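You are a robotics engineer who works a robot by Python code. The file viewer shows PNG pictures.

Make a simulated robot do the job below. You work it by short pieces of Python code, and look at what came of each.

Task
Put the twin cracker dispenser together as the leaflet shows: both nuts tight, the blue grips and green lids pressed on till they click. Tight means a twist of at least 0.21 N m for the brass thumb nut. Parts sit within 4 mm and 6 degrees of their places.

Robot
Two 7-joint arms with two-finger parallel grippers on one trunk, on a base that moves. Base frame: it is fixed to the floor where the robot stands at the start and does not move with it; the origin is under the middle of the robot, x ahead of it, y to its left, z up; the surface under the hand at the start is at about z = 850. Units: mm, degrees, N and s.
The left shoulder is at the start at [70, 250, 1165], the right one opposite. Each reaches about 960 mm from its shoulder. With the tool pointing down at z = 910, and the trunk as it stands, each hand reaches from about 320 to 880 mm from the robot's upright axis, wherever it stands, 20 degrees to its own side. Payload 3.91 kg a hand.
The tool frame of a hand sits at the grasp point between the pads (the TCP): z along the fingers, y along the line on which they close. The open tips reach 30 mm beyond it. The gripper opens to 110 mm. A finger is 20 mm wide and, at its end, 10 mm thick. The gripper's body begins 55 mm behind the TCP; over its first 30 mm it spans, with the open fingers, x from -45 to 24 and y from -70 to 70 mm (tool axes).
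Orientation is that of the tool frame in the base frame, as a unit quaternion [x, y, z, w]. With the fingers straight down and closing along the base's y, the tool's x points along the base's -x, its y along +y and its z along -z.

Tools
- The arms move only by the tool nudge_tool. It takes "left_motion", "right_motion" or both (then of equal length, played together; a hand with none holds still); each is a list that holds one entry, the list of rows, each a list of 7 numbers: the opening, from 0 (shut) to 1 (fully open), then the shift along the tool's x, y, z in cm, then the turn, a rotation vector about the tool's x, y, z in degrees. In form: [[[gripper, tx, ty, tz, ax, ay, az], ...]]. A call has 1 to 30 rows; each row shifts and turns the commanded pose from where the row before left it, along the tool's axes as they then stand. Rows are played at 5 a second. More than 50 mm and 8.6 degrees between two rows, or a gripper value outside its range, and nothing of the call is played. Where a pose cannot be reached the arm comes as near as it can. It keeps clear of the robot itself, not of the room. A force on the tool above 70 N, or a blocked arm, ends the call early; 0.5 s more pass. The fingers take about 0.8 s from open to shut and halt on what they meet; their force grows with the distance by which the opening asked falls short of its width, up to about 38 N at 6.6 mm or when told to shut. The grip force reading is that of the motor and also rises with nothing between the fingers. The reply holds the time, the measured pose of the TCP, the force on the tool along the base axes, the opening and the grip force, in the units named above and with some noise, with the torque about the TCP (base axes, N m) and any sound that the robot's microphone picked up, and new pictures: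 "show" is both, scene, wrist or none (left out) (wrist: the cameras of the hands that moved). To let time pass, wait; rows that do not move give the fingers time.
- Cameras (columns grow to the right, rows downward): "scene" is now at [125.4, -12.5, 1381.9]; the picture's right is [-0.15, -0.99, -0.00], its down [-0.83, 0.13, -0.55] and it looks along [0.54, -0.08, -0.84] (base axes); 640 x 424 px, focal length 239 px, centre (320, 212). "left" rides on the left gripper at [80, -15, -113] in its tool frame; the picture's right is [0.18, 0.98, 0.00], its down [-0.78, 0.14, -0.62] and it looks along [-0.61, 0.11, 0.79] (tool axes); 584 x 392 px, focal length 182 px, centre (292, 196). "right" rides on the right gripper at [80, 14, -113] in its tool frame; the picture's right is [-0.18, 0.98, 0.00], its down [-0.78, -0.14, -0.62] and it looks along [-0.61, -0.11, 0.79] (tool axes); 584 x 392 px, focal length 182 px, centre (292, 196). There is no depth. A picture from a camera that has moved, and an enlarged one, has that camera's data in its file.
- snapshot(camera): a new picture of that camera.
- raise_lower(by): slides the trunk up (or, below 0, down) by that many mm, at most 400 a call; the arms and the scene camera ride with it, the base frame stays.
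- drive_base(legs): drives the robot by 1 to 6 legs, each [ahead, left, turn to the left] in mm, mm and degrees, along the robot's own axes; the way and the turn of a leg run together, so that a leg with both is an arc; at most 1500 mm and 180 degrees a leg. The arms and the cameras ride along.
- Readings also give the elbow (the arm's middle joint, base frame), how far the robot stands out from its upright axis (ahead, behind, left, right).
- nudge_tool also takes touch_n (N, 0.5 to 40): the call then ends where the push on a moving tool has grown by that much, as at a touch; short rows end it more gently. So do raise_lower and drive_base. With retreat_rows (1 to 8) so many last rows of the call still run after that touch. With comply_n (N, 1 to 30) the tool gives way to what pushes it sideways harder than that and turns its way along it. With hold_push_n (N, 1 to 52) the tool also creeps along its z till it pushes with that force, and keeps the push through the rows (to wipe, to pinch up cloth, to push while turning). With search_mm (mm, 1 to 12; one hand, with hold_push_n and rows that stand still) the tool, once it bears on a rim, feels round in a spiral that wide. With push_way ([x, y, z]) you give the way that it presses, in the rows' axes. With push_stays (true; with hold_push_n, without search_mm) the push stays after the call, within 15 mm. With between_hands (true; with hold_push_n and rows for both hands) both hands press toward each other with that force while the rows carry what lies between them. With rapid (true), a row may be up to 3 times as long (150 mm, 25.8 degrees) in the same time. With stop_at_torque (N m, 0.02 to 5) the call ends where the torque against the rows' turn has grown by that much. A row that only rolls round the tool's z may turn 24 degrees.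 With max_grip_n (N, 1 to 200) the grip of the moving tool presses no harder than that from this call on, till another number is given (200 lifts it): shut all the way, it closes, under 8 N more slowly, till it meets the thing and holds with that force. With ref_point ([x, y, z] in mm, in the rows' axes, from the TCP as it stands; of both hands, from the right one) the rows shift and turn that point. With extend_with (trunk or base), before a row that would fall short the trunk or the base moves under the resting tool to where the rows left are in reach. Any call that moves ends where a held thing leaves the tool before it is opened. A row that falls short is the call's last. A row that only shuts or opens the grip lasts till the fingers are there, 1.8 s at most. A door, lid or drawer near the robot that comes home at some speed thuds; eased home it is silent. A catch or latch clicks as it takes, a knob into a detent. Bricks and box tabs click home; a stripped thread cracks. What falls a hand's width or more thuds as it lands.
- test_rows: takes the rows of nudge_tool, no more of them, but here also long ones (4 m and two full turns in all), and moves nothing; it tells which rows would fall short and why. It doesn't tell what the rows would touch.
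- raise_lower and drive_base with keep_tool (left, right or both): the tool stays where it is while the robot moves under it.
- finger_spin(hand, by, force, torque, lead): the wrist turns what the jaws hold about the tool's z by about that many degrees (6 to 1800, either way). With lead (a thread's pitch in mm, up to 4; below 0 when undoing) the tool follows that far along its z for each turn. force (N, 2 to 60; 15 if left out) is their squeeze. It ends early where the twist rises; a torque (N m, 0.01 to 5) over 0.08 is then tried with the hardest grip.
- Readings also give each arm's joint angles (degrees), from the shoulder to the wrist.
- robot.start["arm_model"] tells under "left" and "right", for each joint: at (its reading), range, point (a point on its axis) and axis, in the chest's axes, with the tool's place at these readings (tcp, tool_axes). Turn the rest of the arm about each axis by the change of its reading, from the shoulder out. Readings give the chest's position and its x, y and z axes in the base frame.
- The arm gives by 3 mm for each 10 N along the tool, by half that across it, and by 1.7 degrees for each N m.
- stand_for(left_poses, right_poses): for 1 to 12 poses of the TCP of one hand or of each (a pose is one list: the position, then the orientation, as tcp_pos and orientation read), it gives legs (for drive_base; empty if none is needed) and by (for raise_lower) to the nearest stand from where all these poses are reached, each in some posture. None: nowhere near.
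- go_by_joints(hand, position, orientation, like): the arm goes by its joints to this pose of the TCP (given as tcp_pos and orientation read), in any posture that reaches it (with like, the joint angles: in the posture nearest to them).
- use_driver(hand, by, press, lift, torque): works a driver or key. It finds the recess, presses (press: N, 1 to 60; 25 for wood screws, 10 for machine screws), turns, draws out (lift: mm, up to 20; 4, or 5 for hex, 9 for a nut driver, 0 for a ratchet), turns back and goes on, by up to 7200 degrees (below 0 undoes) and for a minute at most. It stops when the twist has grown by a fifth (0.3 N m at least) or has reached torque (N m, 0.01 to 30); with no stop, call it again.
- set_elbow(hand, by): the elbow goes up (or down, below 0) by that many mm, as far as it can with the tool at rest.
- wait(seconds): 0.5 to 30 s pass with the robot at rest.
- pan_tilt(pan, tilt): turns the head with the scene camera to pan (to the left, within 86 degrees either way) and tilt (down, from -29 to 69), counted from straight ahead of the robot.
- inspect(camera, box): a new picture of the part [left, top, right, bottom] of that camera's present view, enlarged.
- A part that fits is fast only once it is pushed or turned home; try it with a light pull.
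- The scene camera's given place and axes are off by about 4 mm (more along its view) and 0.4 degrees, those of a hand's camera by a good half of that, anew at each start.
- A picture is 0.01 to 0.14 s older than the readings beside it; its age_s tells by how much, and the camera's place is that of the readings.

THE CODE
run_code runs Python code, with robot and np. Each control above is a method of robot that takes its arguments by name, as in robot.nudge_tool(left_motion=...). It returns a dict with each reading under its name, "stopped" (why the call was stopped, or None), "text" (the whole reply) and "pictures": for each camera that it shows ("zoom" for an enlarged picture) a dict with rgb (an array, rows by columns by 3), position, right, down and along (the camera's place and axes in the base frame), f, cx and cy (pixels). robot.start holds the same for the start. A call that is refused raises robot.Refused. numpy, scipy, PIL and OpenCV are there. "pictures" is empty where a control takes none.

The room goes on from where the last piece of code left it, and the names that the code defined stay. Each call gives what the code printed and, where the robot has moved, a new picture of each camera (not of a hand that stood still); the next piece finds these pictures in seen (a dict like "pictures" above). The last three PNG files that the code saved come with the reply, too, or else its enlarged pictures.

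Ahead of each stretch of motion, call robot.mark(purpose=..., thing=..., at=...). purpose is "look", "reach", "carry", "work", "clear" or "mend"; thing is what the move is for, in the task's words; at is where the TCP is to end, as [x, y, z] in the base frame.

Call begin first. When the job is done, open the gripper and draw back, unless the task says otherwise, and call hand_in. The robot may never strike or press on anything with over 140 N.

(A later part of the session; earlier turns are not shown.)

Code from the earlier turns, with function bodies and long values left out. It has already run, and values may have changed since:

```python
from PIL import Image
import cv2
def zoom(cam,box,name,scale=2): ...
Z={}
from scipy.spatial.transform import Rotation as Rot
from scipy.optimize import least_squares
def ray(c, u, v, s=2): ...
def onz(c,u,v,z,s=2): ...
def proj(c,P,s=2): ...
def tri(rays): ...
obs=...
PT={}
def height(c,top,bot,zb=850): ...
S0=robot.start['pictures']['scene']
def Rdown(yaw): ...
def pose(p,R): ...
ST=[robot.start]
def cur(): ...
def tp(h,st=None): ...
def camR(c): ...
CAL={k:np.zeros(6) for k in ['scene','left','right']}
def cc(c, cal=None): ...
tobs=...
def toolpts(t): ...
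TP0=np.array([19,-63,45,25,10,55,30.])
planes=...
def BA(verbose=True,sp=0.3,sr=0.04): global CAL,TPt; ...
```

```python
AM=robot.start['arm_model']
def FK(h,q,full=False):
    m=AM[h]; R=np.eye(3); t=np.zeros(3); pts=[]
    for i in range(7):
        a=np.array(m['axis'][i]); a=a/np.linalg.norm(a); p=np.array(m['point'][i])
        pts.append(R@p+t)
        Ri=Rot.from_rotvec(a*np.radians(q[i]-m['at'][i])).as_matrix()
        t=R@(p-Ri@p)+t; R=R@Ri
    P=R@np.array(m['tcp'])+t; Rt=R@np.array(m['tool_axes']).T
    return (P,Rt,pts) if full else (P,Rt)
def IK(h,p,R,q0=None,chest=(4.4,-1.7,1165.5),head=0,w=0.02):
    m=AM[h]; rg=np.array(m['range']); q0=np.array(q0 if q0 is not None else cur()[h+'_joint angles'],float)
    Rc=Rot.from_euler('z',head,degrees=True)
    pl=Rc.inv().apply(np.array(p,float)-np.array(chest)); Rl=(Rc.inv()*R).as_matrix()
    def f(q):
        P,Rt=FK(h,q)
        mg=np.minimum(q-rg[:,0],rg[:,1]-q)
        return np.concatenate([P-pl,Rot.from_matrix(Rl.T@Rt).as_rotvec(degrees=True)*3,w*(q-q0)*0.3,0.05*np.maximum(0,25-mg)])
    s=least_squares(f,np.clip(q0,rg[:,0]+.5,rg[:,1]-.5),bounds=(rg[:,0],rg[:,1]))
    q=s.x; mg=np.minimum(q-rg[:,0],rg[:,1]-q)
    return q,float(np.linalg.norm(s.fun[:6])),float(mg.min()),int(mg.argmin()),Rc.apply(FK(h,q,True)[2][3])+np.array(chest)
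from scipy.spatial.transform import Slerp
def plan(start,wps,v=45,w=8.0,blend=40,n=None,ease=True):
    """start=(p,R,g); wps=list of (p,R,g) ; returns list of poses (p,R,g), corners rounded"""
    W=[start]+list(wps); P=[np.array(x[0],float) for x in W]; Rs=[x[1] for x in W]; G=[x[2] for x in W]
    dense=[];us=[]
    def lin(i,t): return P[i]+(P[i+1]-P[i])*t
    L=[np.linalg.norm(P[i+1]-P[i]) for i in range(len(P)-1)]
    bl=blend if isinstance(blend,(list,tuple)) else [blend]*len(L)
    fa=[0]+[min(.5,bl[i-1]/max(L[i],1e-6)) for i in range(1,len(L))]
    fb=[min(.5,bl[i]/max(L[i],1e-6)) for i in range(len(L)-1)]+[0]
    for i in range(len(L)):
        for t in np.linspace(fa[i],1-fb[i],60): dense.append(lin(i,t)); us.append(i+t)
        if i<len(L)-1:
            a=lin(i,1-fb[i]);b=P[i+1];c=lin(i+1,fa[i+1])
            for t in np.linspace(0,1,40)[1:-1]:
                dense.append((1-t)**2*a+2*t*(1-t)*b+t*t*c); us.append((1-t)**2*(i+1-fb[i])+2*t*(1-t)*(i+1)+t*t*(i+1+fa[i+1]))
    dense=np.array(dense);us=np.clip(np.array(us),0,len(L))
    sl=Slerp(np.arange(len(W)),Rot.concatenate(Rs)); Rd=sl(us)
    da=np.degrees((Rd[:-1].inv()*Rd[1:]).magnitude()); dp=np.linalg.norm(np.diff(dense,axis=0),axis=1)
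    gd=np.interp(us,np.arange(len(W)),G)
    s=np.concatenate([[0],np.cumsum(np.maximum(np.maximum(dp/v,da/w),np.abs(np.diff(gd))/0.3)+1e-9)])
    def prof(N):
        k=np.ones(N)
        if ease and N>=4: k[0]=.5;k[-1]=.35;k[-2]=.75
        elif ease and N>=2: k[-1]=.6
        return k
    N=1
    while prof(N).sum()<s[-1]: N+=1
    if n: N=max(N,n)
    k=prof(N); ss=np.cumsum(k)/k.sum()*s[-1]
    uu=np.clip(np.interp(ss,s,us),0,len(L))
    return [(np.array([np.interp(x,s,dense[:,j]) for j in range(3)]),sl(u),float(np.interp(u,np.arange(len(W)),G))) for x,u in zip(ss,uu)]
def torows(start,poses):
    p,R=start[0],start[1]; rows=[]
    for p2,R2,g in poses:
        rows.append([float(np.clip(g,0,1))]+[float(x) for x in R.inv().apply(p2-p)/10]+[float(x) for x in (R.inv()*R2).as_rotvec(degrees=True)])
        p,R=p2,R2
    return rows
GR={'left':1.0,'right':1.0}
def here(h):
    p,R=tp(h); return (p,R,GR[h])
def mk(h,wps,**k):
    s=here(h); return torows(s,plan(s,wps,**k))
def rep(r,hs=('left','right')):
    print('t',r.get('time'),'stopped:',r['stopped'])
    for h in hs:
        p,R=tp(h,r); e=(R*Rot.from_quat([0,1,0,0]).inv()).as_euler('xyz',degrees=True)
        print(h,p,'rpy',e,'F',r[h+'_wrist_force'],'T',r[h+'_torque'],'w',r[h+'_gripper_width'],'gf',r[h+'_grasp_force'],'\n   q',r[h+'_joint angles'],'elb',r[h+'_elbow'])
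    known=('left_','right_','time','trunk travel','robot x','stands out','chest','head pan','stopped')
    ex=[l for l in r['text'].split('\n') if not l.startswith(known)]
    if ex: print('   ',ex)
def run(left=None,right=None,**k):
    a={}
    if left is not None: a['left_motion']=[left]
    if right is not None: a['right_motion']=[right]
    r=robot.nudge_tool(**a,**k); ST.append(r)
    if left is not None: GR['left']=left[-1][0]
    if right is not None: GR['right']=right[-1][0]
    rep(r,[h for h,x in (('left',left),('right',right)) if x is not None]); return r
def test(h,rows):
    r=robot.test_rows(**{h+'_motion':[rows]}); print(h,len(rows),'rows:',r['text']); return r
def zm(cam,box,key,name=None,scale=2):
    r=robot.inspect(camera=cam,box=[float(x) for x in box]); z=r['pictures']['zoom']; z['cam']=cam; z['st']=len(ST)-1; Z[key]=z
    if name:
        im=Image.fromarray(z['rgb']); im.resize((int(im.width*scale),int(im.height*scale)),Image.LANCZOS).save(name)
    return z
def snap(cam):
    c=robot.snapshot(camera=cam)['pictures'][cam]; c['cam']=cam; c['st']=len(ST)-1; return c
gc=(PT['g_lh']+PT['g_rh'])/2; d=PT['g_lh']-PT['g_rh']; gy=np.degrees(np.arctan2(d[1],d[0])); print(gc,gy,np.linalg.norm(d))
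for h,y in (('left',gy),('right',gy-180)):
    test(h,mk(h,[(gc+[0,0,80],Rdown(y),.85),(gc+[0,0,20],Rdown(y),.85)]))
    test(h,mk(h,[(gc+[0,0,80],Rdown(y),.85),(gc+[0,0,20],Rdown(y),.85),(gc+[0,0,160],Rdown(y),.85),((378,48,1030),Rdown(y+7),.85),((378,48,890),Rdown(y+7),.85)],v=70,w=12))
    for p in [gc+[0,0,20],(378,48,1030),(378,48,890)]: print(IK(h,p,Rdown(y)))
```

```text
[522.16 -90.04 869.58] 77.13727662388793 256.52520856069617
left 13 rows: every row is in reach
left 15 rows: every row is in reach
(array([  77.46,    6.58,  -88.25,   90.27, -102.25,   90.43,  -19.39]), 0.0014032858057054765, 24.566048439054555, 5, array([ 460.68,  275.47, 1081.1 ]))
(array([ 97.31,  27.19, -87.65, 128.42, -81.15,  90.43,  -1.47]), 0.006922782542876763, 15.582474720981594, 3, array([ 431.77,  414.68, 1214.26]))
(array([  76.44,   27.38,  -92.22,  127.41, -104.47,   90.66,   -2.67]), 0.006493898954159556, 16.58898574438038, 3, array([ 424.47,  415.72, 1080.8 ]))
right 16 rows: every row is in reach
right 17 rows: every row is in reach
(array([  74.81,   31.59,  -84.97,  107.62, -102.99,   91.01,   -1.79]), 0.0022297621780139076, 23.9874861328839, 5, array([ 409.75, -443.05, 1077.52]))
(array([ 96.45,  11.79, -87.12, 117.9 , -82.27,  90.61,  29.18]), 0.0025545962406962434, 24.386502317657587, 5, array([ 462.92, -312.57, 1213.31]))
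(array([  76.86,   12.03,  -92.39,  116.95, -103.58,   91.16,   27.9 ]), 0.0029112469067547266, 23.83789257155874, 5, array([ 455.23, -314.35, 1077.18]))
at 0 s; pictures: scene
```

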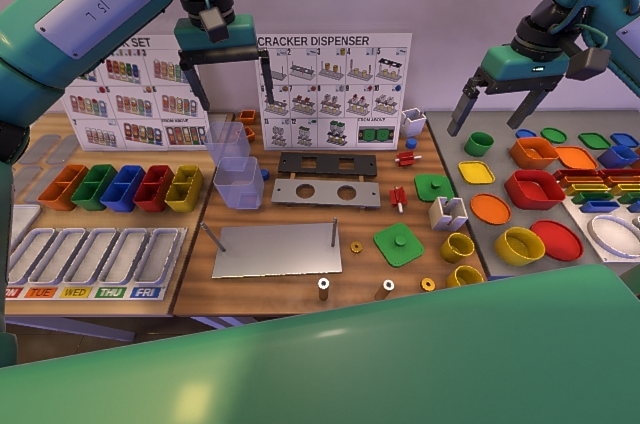

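```python
def C(k): return cc(Z[k])
def T(**o): return tri([ray(C(k),*uv) for k,uv in o.items()])
l=C('left');L2=C('L2')
for z in [960,970,980,990,1000]:
    print(z,'scene',[onz(l,*p,z)[:2] for p in [(490,657),(540,437),(660,560),(355,560)]],'\n    left',[onz(L2,*p,z)[:2] for p in [(640,92),(530,365),(470,190),(700,280)]])
print('hop1 bottom',[onz(l,*p,850)[:2] for p in [(515,838),(682,838),(540,708)]])
print('hop2 bottom',[onz(l,*p,850)[:2] for p in [(427,544),(574,549)]])
print('rodL',height(C('base'),(93,212),(257,416),860),'\nrodR',height(C('base'),(1093,173),(1075,381),860))
obs['rodL']={'tipL':(384,373)}; obs['rodR']={'tipR':(652,357)}
print(onz(C('tipL'),384,373,986),onz(C('tipR'),652,357,986))
print('leaflet top',height(cc(dict(S0,cam='scene')),(824,66),(793,299),850))
```

```text
960 scene [array([506.16, 128.54]), array([597.48, 115.94]), array([536.62,  78.46]), array([552.69, 170.92])] 
    left [array([496.11, 125.41]), array([590.47, 112.36]), array([533.82,  76.49]), array([547.69, 166.93])]
970 scene [array([497.04, 125.16]), array([586.17, 112.85]), array([526.77,  76.27]), array([542.46, 166.51])] 
    left [array([495.84, 123.21]), array([587.01, 110.6 ]), array([532.27,  75.95]), array([545.68, 163.32])]
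980 scene [array([487.92, 121.77]), array([574.85, 109.77]), array([516.92,  74.08]), array([532.22, 162.11])] 
    left [array([495.58, 121.01]), array([583.54, 108.84]), array([530.73,  75.4 ]), array([543.66, 159.71])]
990 scene [array([478.8 , 118.38]), array([563.54, 106.68]), array([507.07,  71.9 ]), array([521.98, 157.7 ])] 
    left [array([495.32, 118.8 ]), array([580.08, 107.08]), array([529.19,  74.86]), array([541.65, 156.1 ])]
1000 scene [array([469.68, 114.99]), array([552.23, 103.59]), array([497.22,  69.71]), array([511.74, 153.29])] 
    left [array([495.05, 116.6 ]), array([576.61, 105.32]), array([527.65,  74.31]), array([539.64, 152.49])]
hop1 bottom [array([521.5 , 154.24]), array([511.65,  96.82]), array([578.66, 146.87])]
hop2 bottom [array([669.13, 192.22]), array([656.58, 135.48])]
rodL (array([397.44, 176.28, 860.  ]), array([397.57, 176.09, 983.72]), [0.23, 0.23]) 
rodR (array([366.35, -78.97, 860.  ]), array([366.33, -79.04, 983.33]), [0.08, 0.08])
[395.8  175.01 986.  ] [365.   -78.72 986.  ]
leaflet top (array([ 668.41, -345.29,  850.  ]), array([ 679.12, -324.59, 1161.15]), [23.31, 23.31])
at 0 s; pictures: none, as the robot has not moved
```

```python
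robot.mark(purpose="reach",thing="grey plate with the round holes",at=[float(gc[0]),float(gc[1]),890.])
r=run(left=mk('left',[(gc+[0,0,85],Rdown(gy),.87)]))
print(r['text'])
for h in ['left','right']:
    c=snap(h); p,R=tp(h)
    print(h,c['position'],R.inv().apply(np.array(c['position'])-p),np.round((R.inv()*camR(c)).as_matrix().T,4).tolist())
c=snap('scene'); print(c['position'],np.array(c['along'])*1000,np.array(c['right'])*1000)
```

```text
t 3.5 stopped: None
left [521.1 -88.2 955.5] rpy [ 0.16  0.02 76.93] F [0.0, -0.2, -0.4] T [-0.02, 0.0, 0.02] w 96.6 gf 0.1 
   q [88.1, 7.4, -90.3, 92.9, -92.0, 89.5, -17.4] elb [469.2, 283.0, 1148.2]
    ["left joints allow a turn about the tool's z of: [150.0, -190.0]"]
time: 3.5
left_tcp_pos: [521.1, -88.2, 955.5]
left_orientation: [-0.622, 0.783, 0.001, -0.001]
left_wrist_force: [0.0, -0.2, -0.4]
left_torque: [-0.02, 0.0, 0.02]
left_gripper_width: 96.6
left_grasp_force: 0.1
left_joint angles: [88.1, 7.4, -90.3, 92.9, -92.0, 89.5, -17.4]
left_elbow: [469.2, 283.0, 1148.2]
right_tcp_pos: [446.8, -367.9, 1118.4]
right_orientation: [0.001, 1.0, 0.001, -0.001]
right_wrist_force: [0.5, -0.8, -0.1]
right_torque: [0.02, 0.02, 0.03]
right_gripper_width: 110.0
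right_grasp_force: 0.1
right_joint angles: [80.3, 69.4, -53.3, 120.6, -78.3, 115.3, -127.3]
right_elbow: [227.1, -617.4, 1149.3]
left joints allow a turn about the tool's z of: [150.0, -190.0]
trunk travel left (down, up): [-600.0, 340.0]
robot x, y, heading: [-1.6, 5.0, -0.1]
stands out: [586.0, 290.0, 335.0, 703.0]
chest position: [3.8, -2.7, 1165.6]
chest axes: [[1.0, 0.0, -0.0036], [0.0, 1.0, 0.0017], [0.0036, -0.0017, 1.0]]
head pan, tilt: [-8.8, 56.6]
left [ 517.8 -168.3 1067.7] [  78.81  -14.59 -112.22] [[0.1811, 0.9835, -0.0009], [-0.7754, 0.1422, -0.6153], [-0.605, 0.1121, 0.7883]]
right [ 366.  -353.9 1232.6] [  81.06   14.07 -114.01] [[-0.1762, 0.9844, 0.0007], [-0.7752, -0.1383, -0.6164], [-0.6067, -0.1091, 0.7874]]
[ 125.3  -13.3 1381.2] [ 541.6  -82.7 -836.6] [-152.6 -988.3   -1.1]
at 4 s; pictures: scene, left
```

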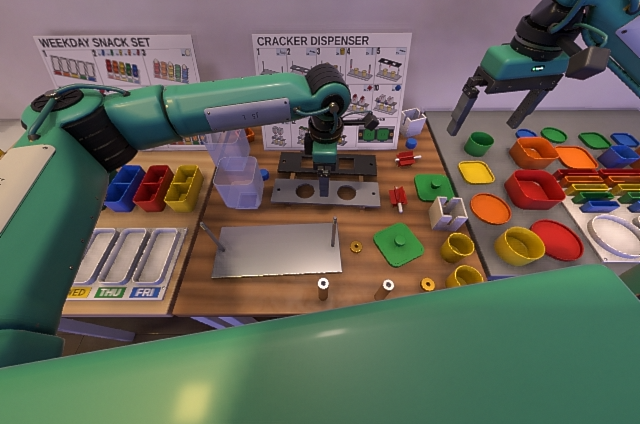

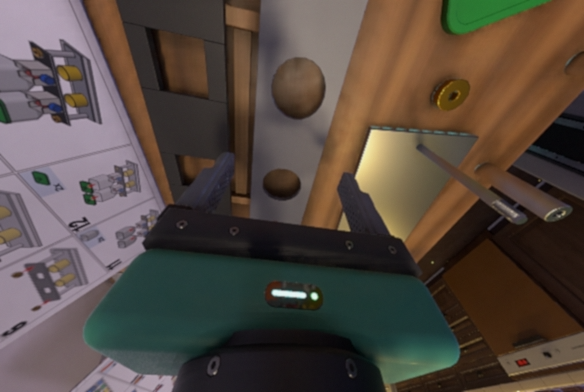

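```python
CP=[]  # (hand, state index, camera)
for h in ['left','right']:
    CP.append((h,0,dict(robot.start['pictures'][h],rgb=None))); CP.append((h,1,dict(snap(h),rgb=None)))
zm('left',[350,60,584,230],'l1a','a.png')
zm('left',[130,0,400,225],'l1b','b.png')
zm('scene',[260,120,400,215],'s1a','c.png')
```

```text
at 4 s; pictures: a.png, b.png, c.png
```

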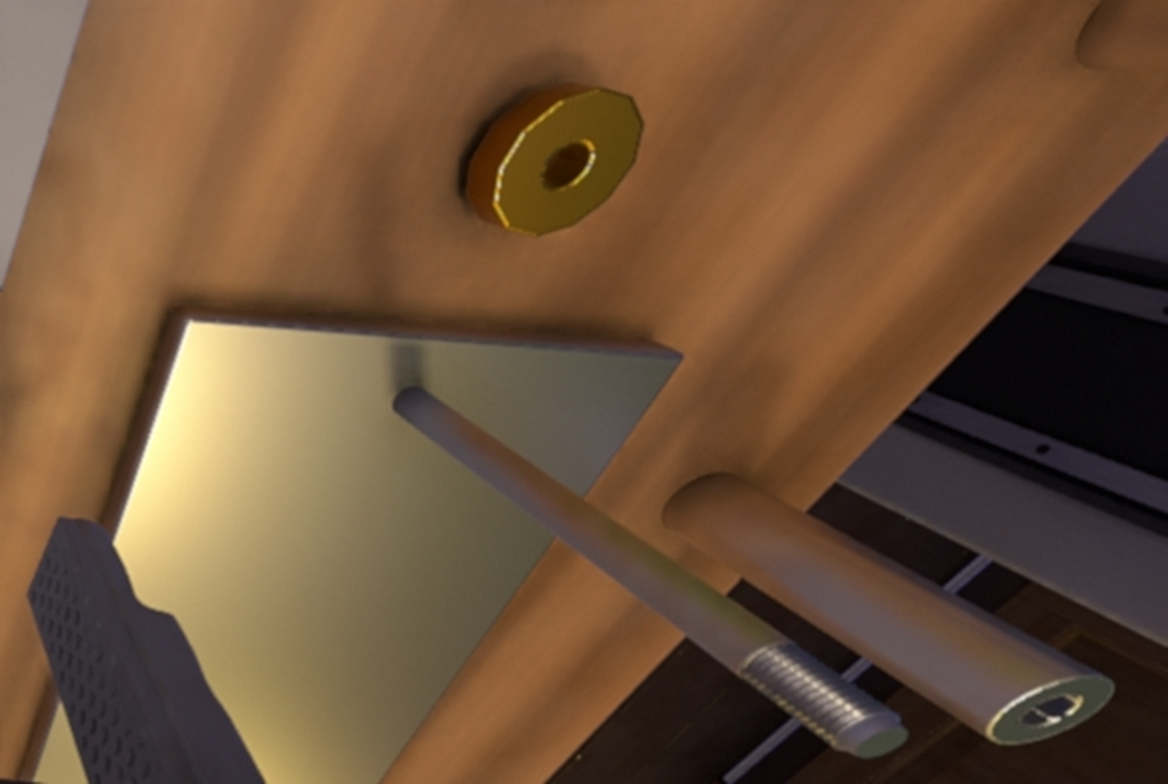

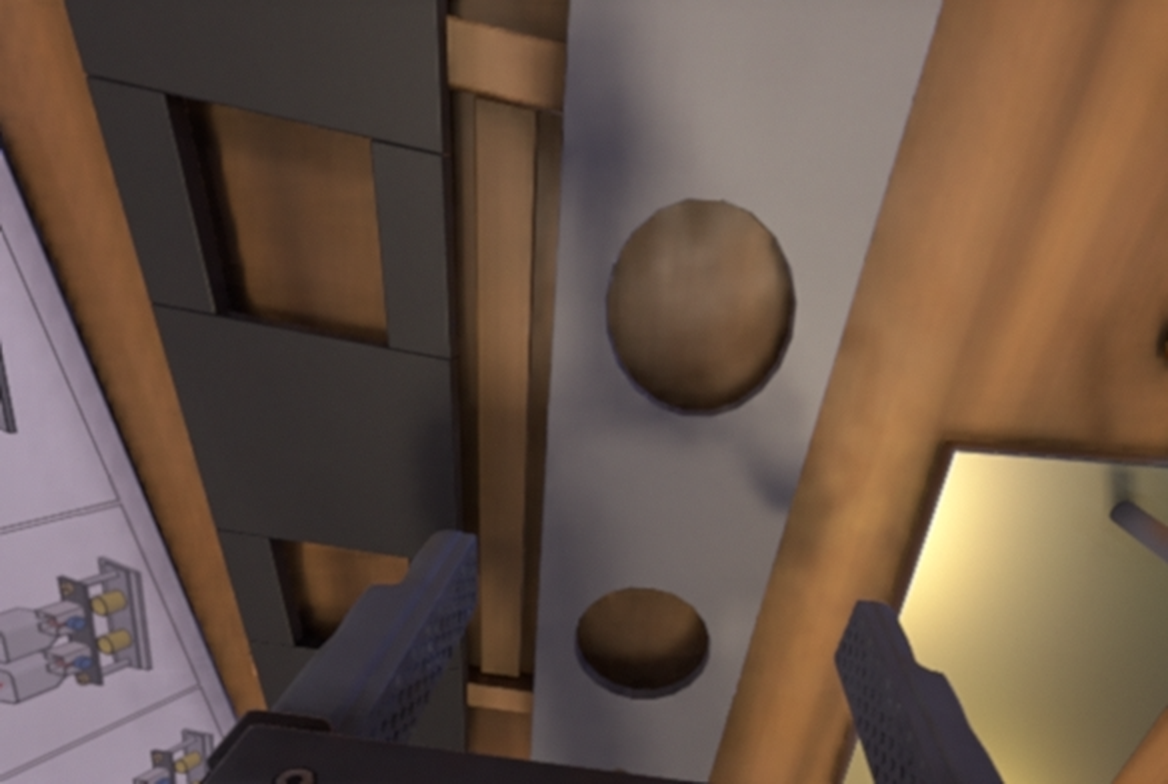

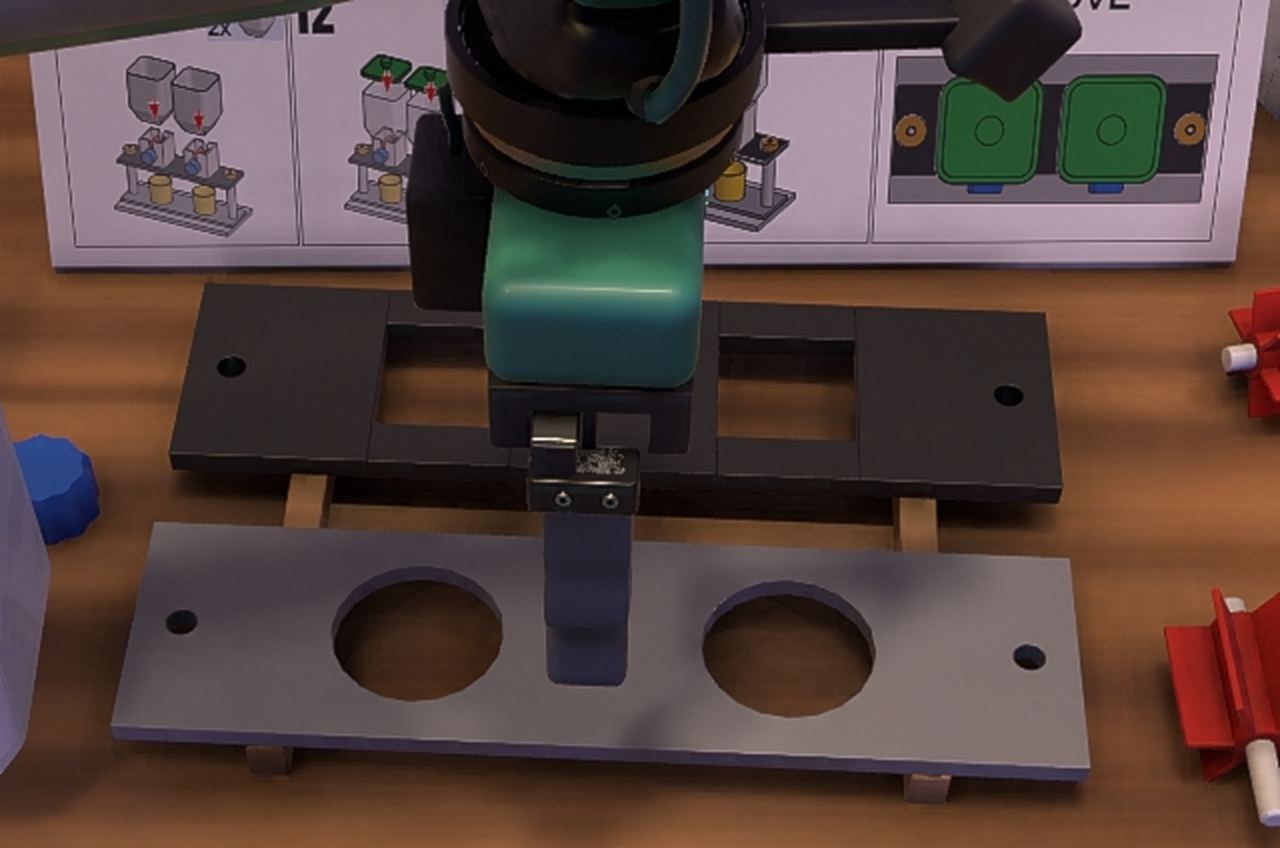

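```python
MOUNT={}
def fitmount(verbose=True):
    for h,t0 in (('left',[80,-15,-113]),('right',[80,14,-113])):
        L=[(tp(h,ST[i]),c) for hh,i,c in CP if hh==h]
        Rm=Rot.concatenate([R.inv()*camR(c) for (p,R),c in L]).mean()
        A=[np.hstack([np.eye(3),np.zeros((3,3))])/0.3,np.hstack([np.zeros((3,3)),np.eye(3)])/1.5]; b=[np.array(t0)/0.3,np.zeros(3)]
        for (p,R),c in L:
            Rt=(camR(c)*Rm.inv()).as_matrix()
            A.append(np.hstack([Rt,-np.eye(3)])/0.25); b.append((np.array(c['position'])-p)/0.25)
        A=np.vstack(A);b=np.concatenate(b); x=np.linalg.lstsq(A,b,rcond=None)[0]
        MOUNT[h]=(x[:3],Rm,x[3:])
        if verbose: print(h,x,'rms',np.sqrt(np.mean((A@x-b)[6:]**2))*.25)
fitmount()
def tool_from_cam(h,c):
    t,Rm,b=MOUNT[h]; R=camR(c)*Rm.inv(); return np.array(c['position'])-R.apply(t),R
def tt(h,i=None):
    i=len(ST)-1 if i is None else i
    for hh,j,c in CP:
        if hh==h and j==i: return tool_from_cam(h,c)
    assert i==len(ST)-1
    c=dict(snap(h),rgb=None); CP.append((h,i,c)); return tool_from_cam(h,c)
def add(view,**o):
    for k,uv in o.items(): obs.setdefault(k,{})[view]=uv
add('l1a',base_fr=(187,319),base_nr=(683,355),nut1=(569,165),rodR=(881,742),sp1=(1051,711))
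add('base',base_nr=(1145,574)); add('front',sp1=(205,410))
add('l1b',bo_n=(442,154),bi_n=(451,360),bo_f=(88,75),bi_f=(153,302),sq_on=(371,139),sq_of=(165,94),sq_in=(388,347),sq_if=(216,313))
add('mid',bo_n=(850,374),bi_n=(714,369),bo_f=(846,209),bi_f=(717,205),sq_on=(848,337),sq_of=(847,239),sq_in=(715,333),sq_if=(717,235))
add('L1',bo_n=(351,384),bi_n=(481,443),bo_f=(357,582),bi_f=(472,624))
add('s1a',g_lh=(181,622),g_rh=(1029,657),b_lh=(231,366),b_rh=(1008,396),g_nl=(111,725),g_fl=(155,522),g_fr=(1070,559),g_nr=(1090,768))
planes[1]+=['bo_n','bi_n','bo_f','bi_f','sq_on','sq_of','sq_in','sq_if']; planes.append(['base_fr','base_nr'])
import inspect as _i
_tp_old=tp
def BA2(**k):
    global tp
    def tp2(h,st=None):
        i=[j for j,s in enumerate(ST) if s is st][0]; return tt(h,i)
    tp=tp2
    try: return BA(**k)
    finally: tp=_tp_old
D=BA2(sp=0.1,sr=0.01)
for k in obs:
    if k in PT: print(k,PT[k])
print(onz(C('tipL'),384,373,PT['rodR'][2]))
print(tt('left')[0])
```

```text
left [  79.66  -15.25 -112.97    0.63   -0.81    0.8 ] rms 0.1553696825652458
right [  80.04   14.   -113.04    1.1    -0.     -0.93] rms 0.030565281961337173
scene [-1.12  3.39  4.38  0.48  0.09  0.75] sd [0.62 0.78 0.74 0.08 0.05 0.04]
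left [ 4.28 -2.06 -4.47  0.14 -0.13 -0.15] sd [0.15 0.48 0.66 0.07 0.06 0.05]
right [ 3.59  0.06  2.4   0.23 -0.12 -0.05] sd [0.12 0.49 0.67 0.08 0.04 0.05]
tool [ 23.55 -64.41  46.    25.23   9.3   56.11  29.85] rms 0.5587503197076881
big [(('bi_n', 'L1'), array([-0.2, -3.2]))]
Dmax [0.05 0.06 0.06 0.   0.   0.  ]
g_lh [549.32  34.88 869.98]
g_rh [ 492.34 -215.15  870.03]
g_nl [514.01  57.88 870.  ]
g_fl [591.14  40.68 870.06]
g_fr [ 527.56 -238.2   870.04]
g_nr [ 450.25 -220.84  870.  ]
b_lh [654.99  10.8  870.79]
b_rh [ 597.85 -239.12  870.76]
b_nl [618.83  33.38 870.71]
b_fl [696.13  16.34 870.77]
b_fr [ 632.98 -262.09  870.74]
b_nr [ 556.08 -244.38  870.68]
base_fr [ 426.08 -102.12  860.88]
nut1 [ 352.58 -133.04  864.78]
h1a [ 427.46 -349.11  910.8 ]
h1b [ 413.52 -404.93  910.74]
h1c [ 357.6  -390.52  910.8 ]
h1d [ 371.88 -334.71  910.79]
lid2 [ 495.99 -392.37  873.65]
ch1a [832.94 114.95 874.03]
ch1b [790.98  95.98 874.04]
ch1c [813.87 157.89 874.03]
leafL [733.99  70.33 853.45]
leafR [ 663.92 -344.59  853.44]
rodR [364.61 -78.73 984.83]
base_nr [299.48 -87.36 861.  ]
sp1 [256.75 -37.13 939.95]
bo_n [ 569.74 -182.26  870.7 ]
bi_n [ 580.01 -137.5   870.67]
bo_f [ 646.48 -199.81  870.83]
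bi_f [ 656.54 -155.39  870.77]
sq_on [ 586.09 -185.74  870.72]
sq_of [ 631.02 -195.83  870.79]
sq_in [ 596.34 -141.62  870.68]
sq_if [ 641.14 -151.93  870.75]
[395.35 175.56 984.83]
[520.47 -87.14 954.8 ]
at 4 s; pictures: none, as the robot has not moved
```

```python
print('bar',T(l1b=(537,110),R1=(204,400),L1=(340,310)),T(l1b=(477,98),R1=(187,445),L1=(339,347)),T(l1b=(519,677),R1=(700,420)))
def onvert(c,uv,P):
    return tri([ray(c,*uv),(np.array(P,float),np.array([0,0,1.]))])
print('grey under',onvert(C('s1a'),(113,739),PT['g_nl']),onvert(C('s1a'),(1088,781),PT['g_nr']))
print('black under',onvert(C('s1a'),(173,469),PT['b_nl']),onvert(C('s1a'),(1059,502),PT['b_nr']))
print('base under',onvert(C('base'),(1143,587),PT['base_nr']))
print('rack foot',T(s1a=(907,777),R1=(247,105)),)
print('chest',cur()['chest position'])
```

```text
bar (array([ 547.77, -188.44,  858.1 ]), [1.67, 0.92, 0.96]) (array([ 561.71, -191.99,  859.  ]), [0.88, 1.64, 1.95]) (array([589.99,  -9.92, 851.46]), [0.55, 0.55])
grey under (array([513.93,  58.29, 863.03]), [0.42, 0.42]) (array([ 450.09, -221.1 ,  863.73]), [0.3, 0.3])
black under (array([618.82,  33.57, 863.78]), [0.19, 0.19]) (array([ 555.95, -244.62,  864.04]), [0.27, 0.27])
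base under (array([299.49, -87.34, 850.27]), [0.02, 0.02])
rack foot (array([ 464.9 , -177.11,  846.49]), [6.23, 6.23])
chest [3.8, -2.7, 1165.6]
at 4 s; pictures: none, as the robot has not moved
```

```python
def here(h):
    p,R=tt(h); return (p,R,GR[h])
def rpy(R): return (R*Rot.from_quat([0,1,0,0]).inv()).as_euler('xyz',degrees=True)
def rep(r,hs=('left','right')):
    print('t',r.get('time'),'stopped:',r['stopped'])
    for h in hs:
        p,R=tt(h)
        print(h,p,'rpy',rpy(R),'F',r[h+'_wrist_force'],'T',r[h+'_torque'],'w',r[h+'_gripper_width'],'gf',r[h+'_grasp_force'],'\n   q',r[h+'_joint angles'],'elb',r[h+'_elbow'])
    known=('left_','right_','time','trunk travel','robot x','stands out','chest','head pan','stopped','left joints','right joints')
    ex=[l for l in r['text'].split('\n') if not l.startswith(known)]
    if ex: print('   ',ex)
gc=(PT['g_lh']+PT['g_rh'])/2; d=PT['g_lh']-PT['g_rh']; gy=np.degrees(np.arctan2(d[1],d[0]))
tgt=np.array([gc[0],gc[1],891.5]); print(tgt,gy)
r=run(left=mk('left',[(tgt,Rdown(gy),.87)],v=22))
print(r['chest position'])
```

```text
[520.83 -90.14 891.5 ] 77.16026506065123
t 4.8 stopped: None
left [520.75 -91.68 891.83] rpy [-0.17 -0.17 77.37] F [-0.2, -0.8, 0.1] T [-0.01, 0.02, -0.01] w 96.6 gf 0.2 
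   q [83.5, 6.6, -94.3, 91.5, -97.0, 85.1, -17.1] elb [467.9, 275.9, 1118.9]
[4.0, -2.7, 1165.6]
at 5 s; pictures: scene, left
```

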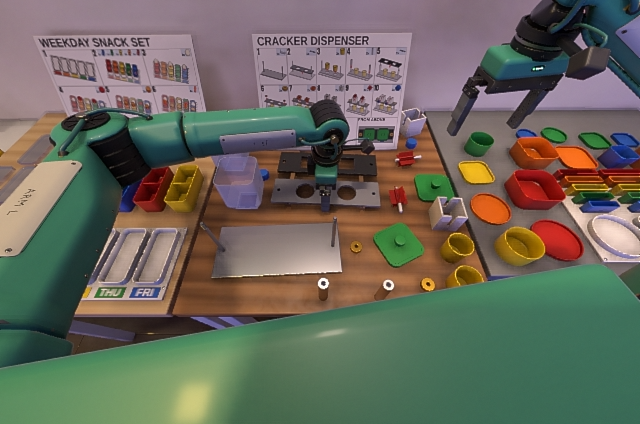

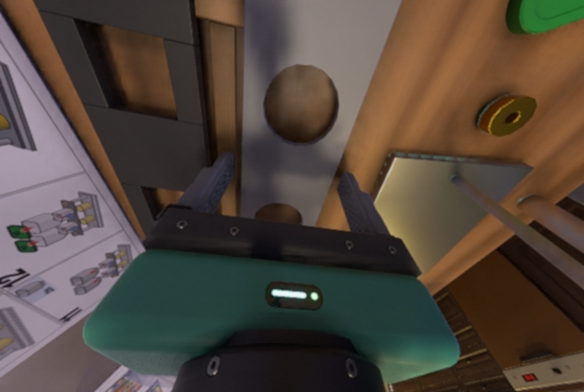

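```python
def hold(g,n=1): return [[g,0,0,0,0,0,0] for _ in range(n)]
r=run(left=hold(0.0))
zm('scene',[260,150,400,230],'s3a','a.png')
```

```text
t 5.8 stopped: None
left [520.9  -92.13 891.96] rpy [-0.15 -0.19 77.38] F [0.2, 0.7, 1.8] T [0.09, -0.08, -0.01] w 79.1 gf 37.7 
   q [83.5, 6.6, -94.2, 91.4, -97.0, 85.2, -17.1] elb [467.9, 275.9, 1118.9]
at 6 s; pictures: scene, left, a.png
```

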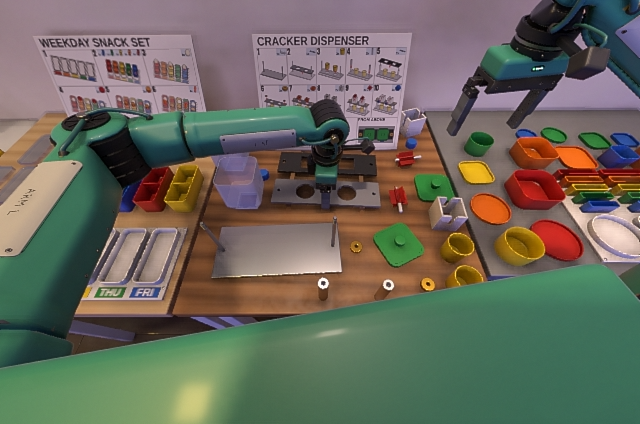

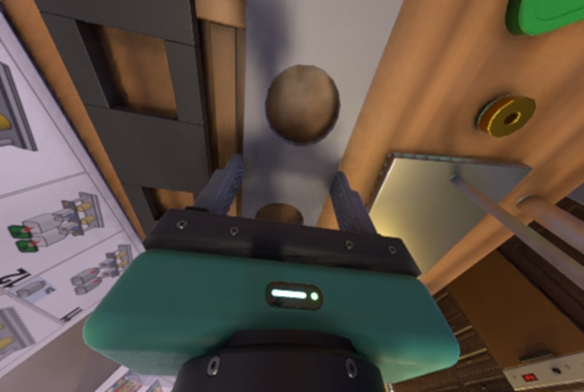

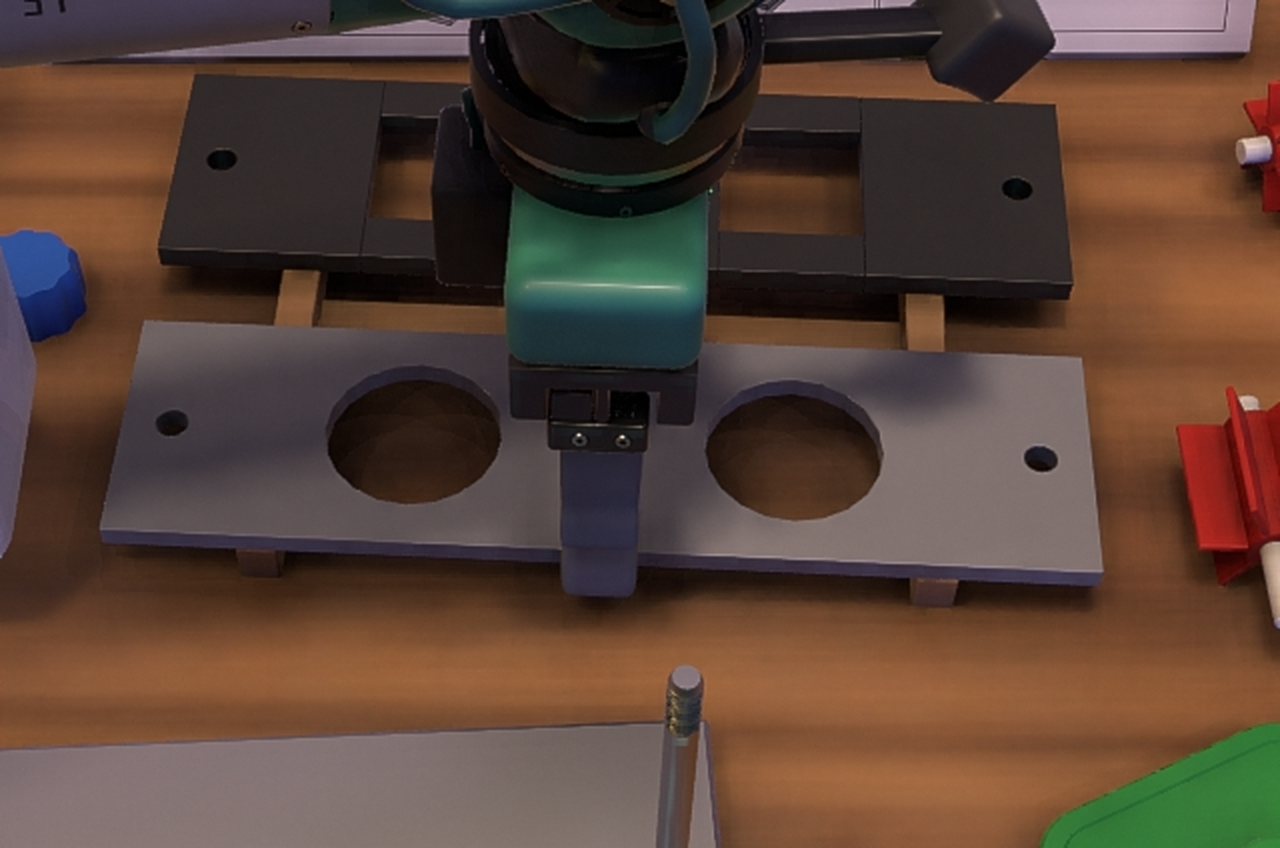

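```python
p,R=tt('left')
hl=onz(C('s3a'),172,423,870.0); hr=onz(C('s3a'),1041,459,870.0)
HL=R.inv().apply(hl-p); HR=R.inv().apply(hr-p); print(hl,hr,HL,HR)
RODR=PT['rodR'].copy(); RODL=onz(C('tipL'),384,373,RODR[2])
def platepose(HL,HR,ztop,A=None,B=None):
    A=RODL if A is None else A; B=RODR if B is None else B
    # tool pose (level) that puts the holes over the rods with plate top at ztop
    dt=Rdown(0).apply(HL-HR); dw=A-B
    yaw=np.degrees(np.arctan2(dw[1],dw[0])-np.arctan2(dt[1],dt[0])); R=Rdown(yaw)
    m=(A+B)/2; m[2]=ztop
    return m-R.apply((HL+HR)/2),R
pt,Rt=platepose(HL,HR,985+6.5+6); print(pt,rpy(Rt))
robot.mark(purpose="carry",thing="grey plate onto the rods",at=[float(pt[0]),float(pt[1]),891.5])
rows=mk('left',[(p+[-5,-2,150],R,0),(pt+[0,0,22],Rt,0),(pt,Rt,0)],v=35,blend=[35,20,0])
r=run(left=rows)
```

```text
[548.44  34.51 870.  ] [ 491.65 -215.51  870.  ] [-129.52    0.86   22.38] [126.86   1.65  21.53]
[ 381.07   46.95 1019.46] [ 0.    0.   83.28]
t 8.6 stopped: None
left [ 381.66   47.48 1019.05] rpy [ 0.23  0.4  83.27] F [0.6, 0.4, -1.2] T [0.0, -0.01, -0.01] w 79.1 gf 37.5 
   q [92.4, 27.3, -84.3, 128.7, -84.1, 93.5, 5.0] elb [435.0, 415.8, 1183.4]
at 9 s; pictures: scene, left
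```

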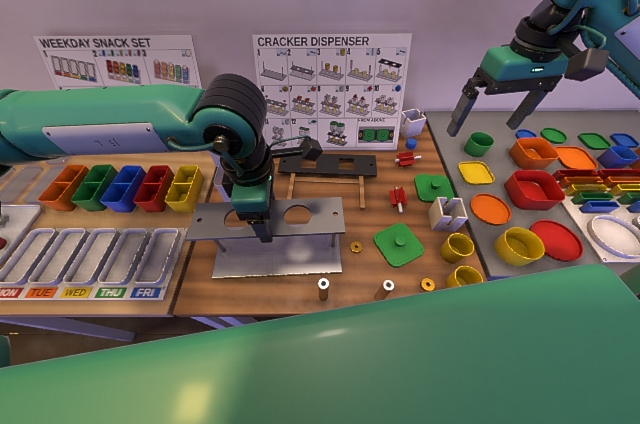

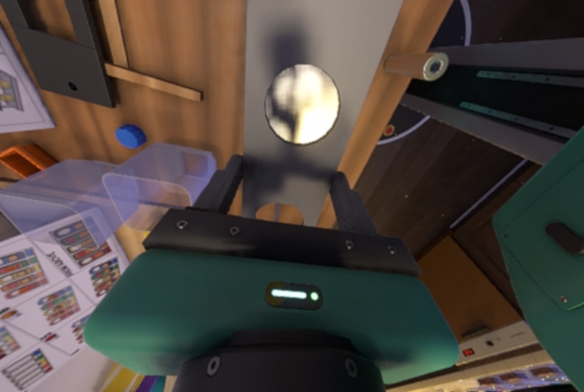

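```python
def zat(cam,P,half,key,name=None):
    c=cc(snap(cam)); u,v=proj(c,P,1); H,W=c['rgb'].shape[:2]
    hw=half; hh=half*H/W
    u=np.clip(u,hw,W-hw); v=np.clip(v,hh,H-hh)
    return zm(cam,[u-hw,v-hh,u+hw,v+hh],key,name)
def draw(key,name,pts=(),lines=(),col=(255,0,0),scale=2):
    c=C(key); im=np.array(Image.fromarray(Z[key]['rgb']).resize((Z[key]['rgb'].shape[1]*scale,Z[key]['rgb'].shape[0]*scale),Image.LANCZOS))
    for P in pts:
        u,v=proj(c,P,scale); cv2.drawMarker(im,(int(round(u)),int(round(v))),col,cv2.MARKER_CROSS,14,1)
    for i,L in enumerate(lines):
        cl=col
        if isinstance(L,tuple): L,cl=L
        q=proj(c,np.array(L),scale); cv2.polylines(im,[np.round((q-0.5)*16).astype(np.int32)],False,cl,1,cv2.LINE_AA,4)
    Image.fromarray(im).save(name)
def circ(P,r,R=None):
    a=np.linspace(0,2*np.pi,49); q=np.stack([np.cos(a),np.sin(a),0*a],1)*r
    return np.array(P)+(q if R is None else R.apply(q))
p,R=tt('left'); hl=p+R.apply(HL); hr=p+R.apply(HR); print(hl,hr,RODL,RODR)
zat('scene',hl,28,'k1'); draw('k1','a.png',lines=[circ(hl,4.8),(circ(RODL,3),(0,255,0))])
zat('scene',hr,28,'k2'); draw('k2','b.png',lines=[circ(hr,4.8),(circ(RODR,3),(0,255,0))])
zm('right',[440,0,584,100],'k3','c.png'); print(proj(cc(snap('right')),hr,1))
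```

```text
[395.88 176.06 995.77] [365.04 -78.45 998.4 ] [395.35 175.56 984.83] [364.61 -78.73 984.83]
[613.96 -22.93]
at 9 s; pictures: a.png, b.png, c.png
```

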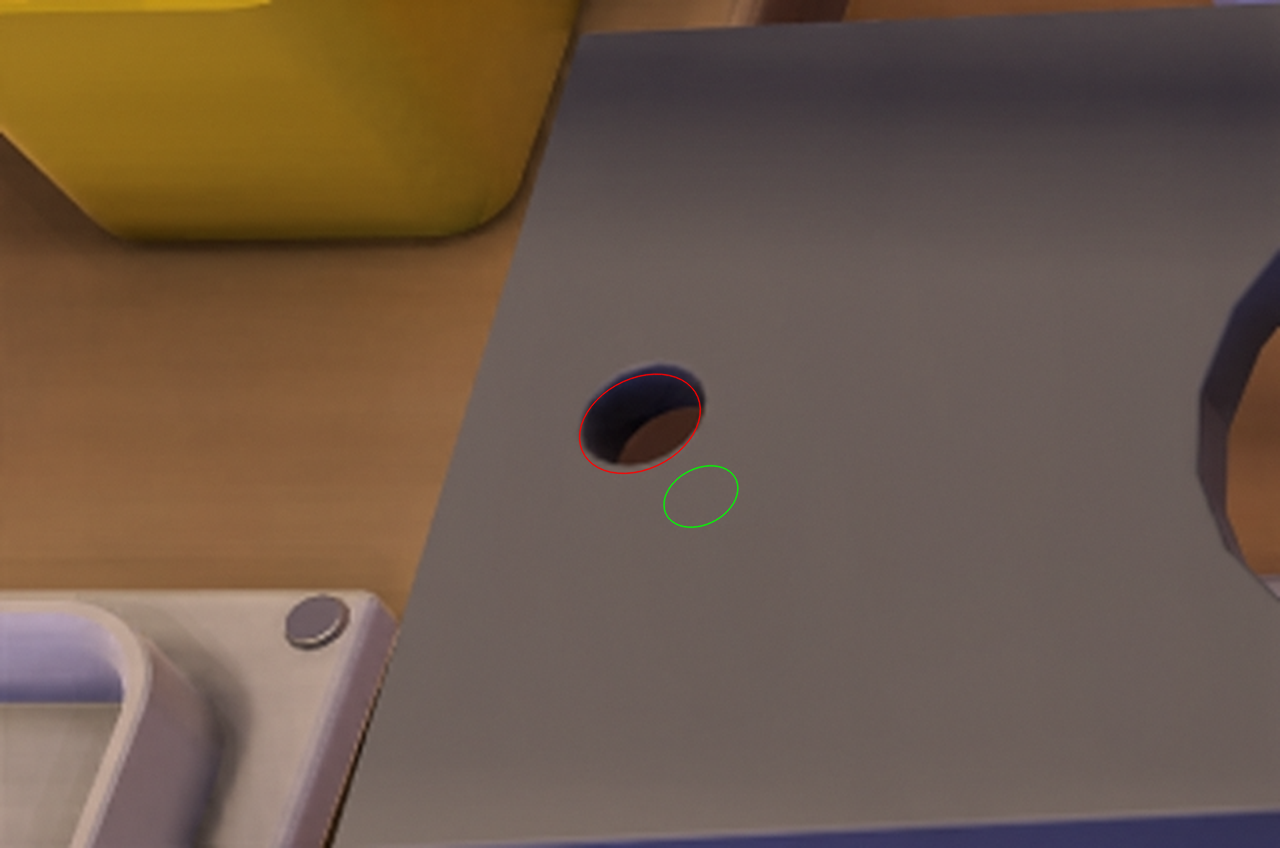

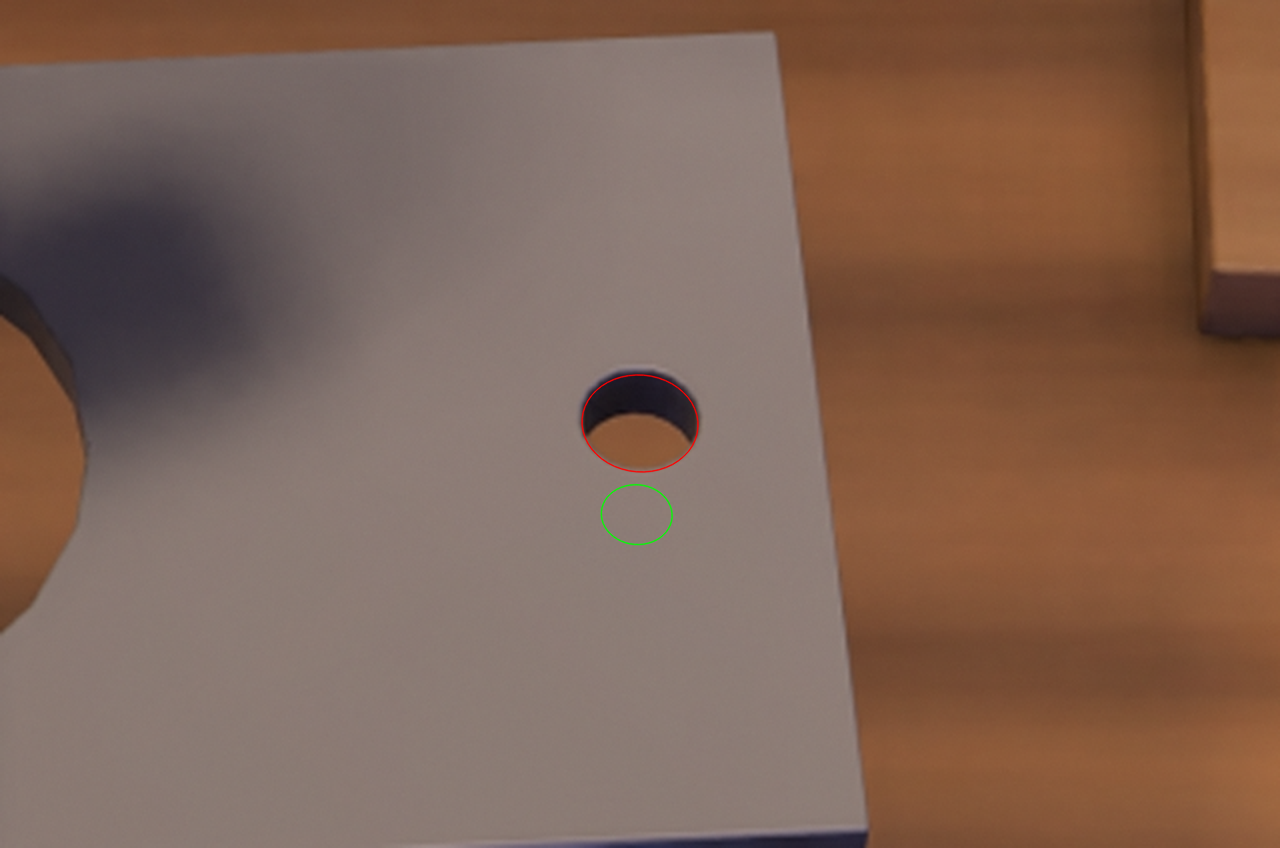

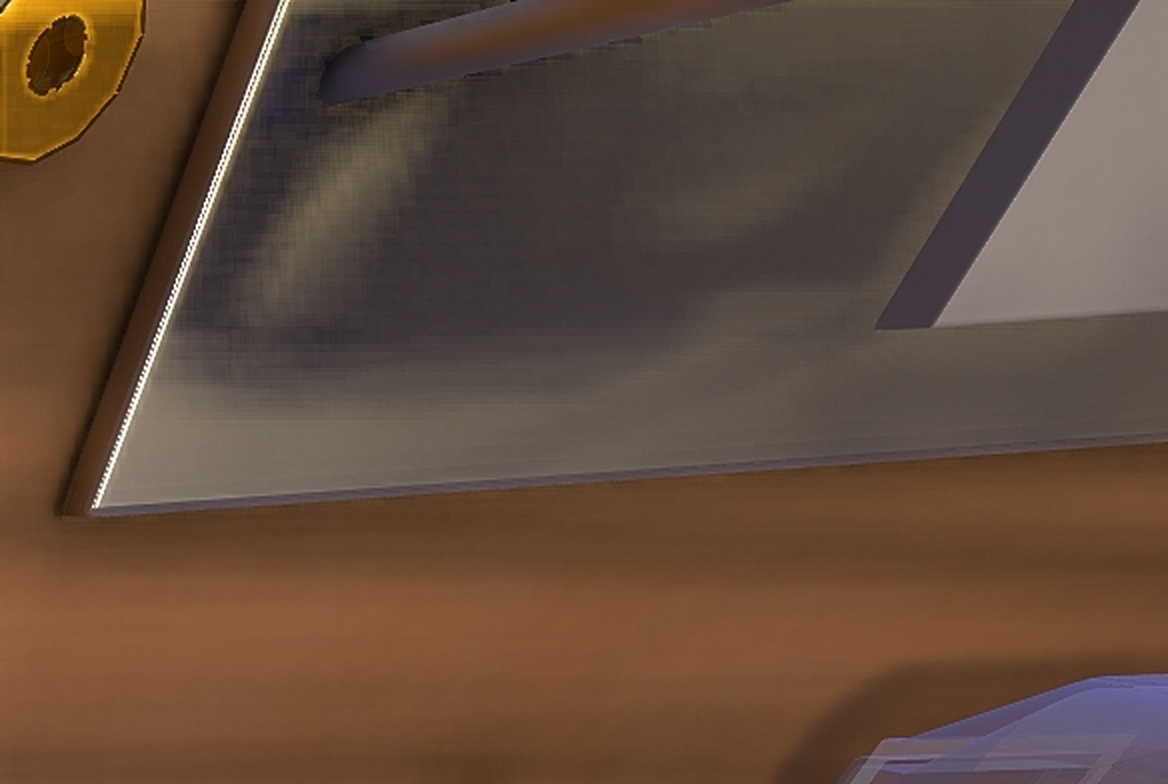

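```python
hl2=onz(C('k1'),642,414,hl[2]); hr2=onz(C('k2'),640,419,hr[2]); print(hl2-RODL,hr2-RODR)
print('corner',T(k2=(775,32),k3=(932,326)),T(k2=(775,32),k3=(932,326))[0]-hr2)
HL=R.inv().apply(hl2-p); HR=R.inv().apply(hr2-p)
pt,Rt=platepose(HL,HR,993.5); print(pt,rpy(Rt))
rows=mk('left',[(pt,Rt,0),(pt-[0,0,20],Rt,0)],v=4,blend=1,ease=False)
r=run(left=rows,touch_n=4)
p,R=tt('left'); hl=p+R.apply(HL); hr=p+R.apply(HR); print(hl,hr)
zat('scene',hl,28,'k1'); draw('k1','a.png',lines=[circ(hl,5),(circ(RODL,3),(0,255,0))])
zat('scene',hr,28,'k2'); draw('k2','b.png',lines=[circ(hr,5),(circ(RODR,3),(0,255,0))])
```

```text
[ 1.45  0.44 10.94] [ 0.84  0.2  13.57]
corner (array([403.3 , -98.35, 997.56]), [0.19, 0.19]) [ 37.85 -19.82  -0.84]
[ 380.41   47.02 1015.46] [ 0.   0.  83.4]
t 10.2 stopped: None
left [381.77  47.88 994.87] rpy [-0.3  -0.23 83.24] F [-1.8, 0.8, 1.3] T [-0.13, 0.07, -0.04] w 79.1 gf 37.8 
   q [90.5, 27.1, -86.7, 129.3, -87.8, 92.7, 5.5] elb [435.1, 414.9, 1168.8]
[397.2  176.62 973.01] [365.73 -77.92 972.83]
at 10 s; pictures: scene, left, a.png, b.png
```

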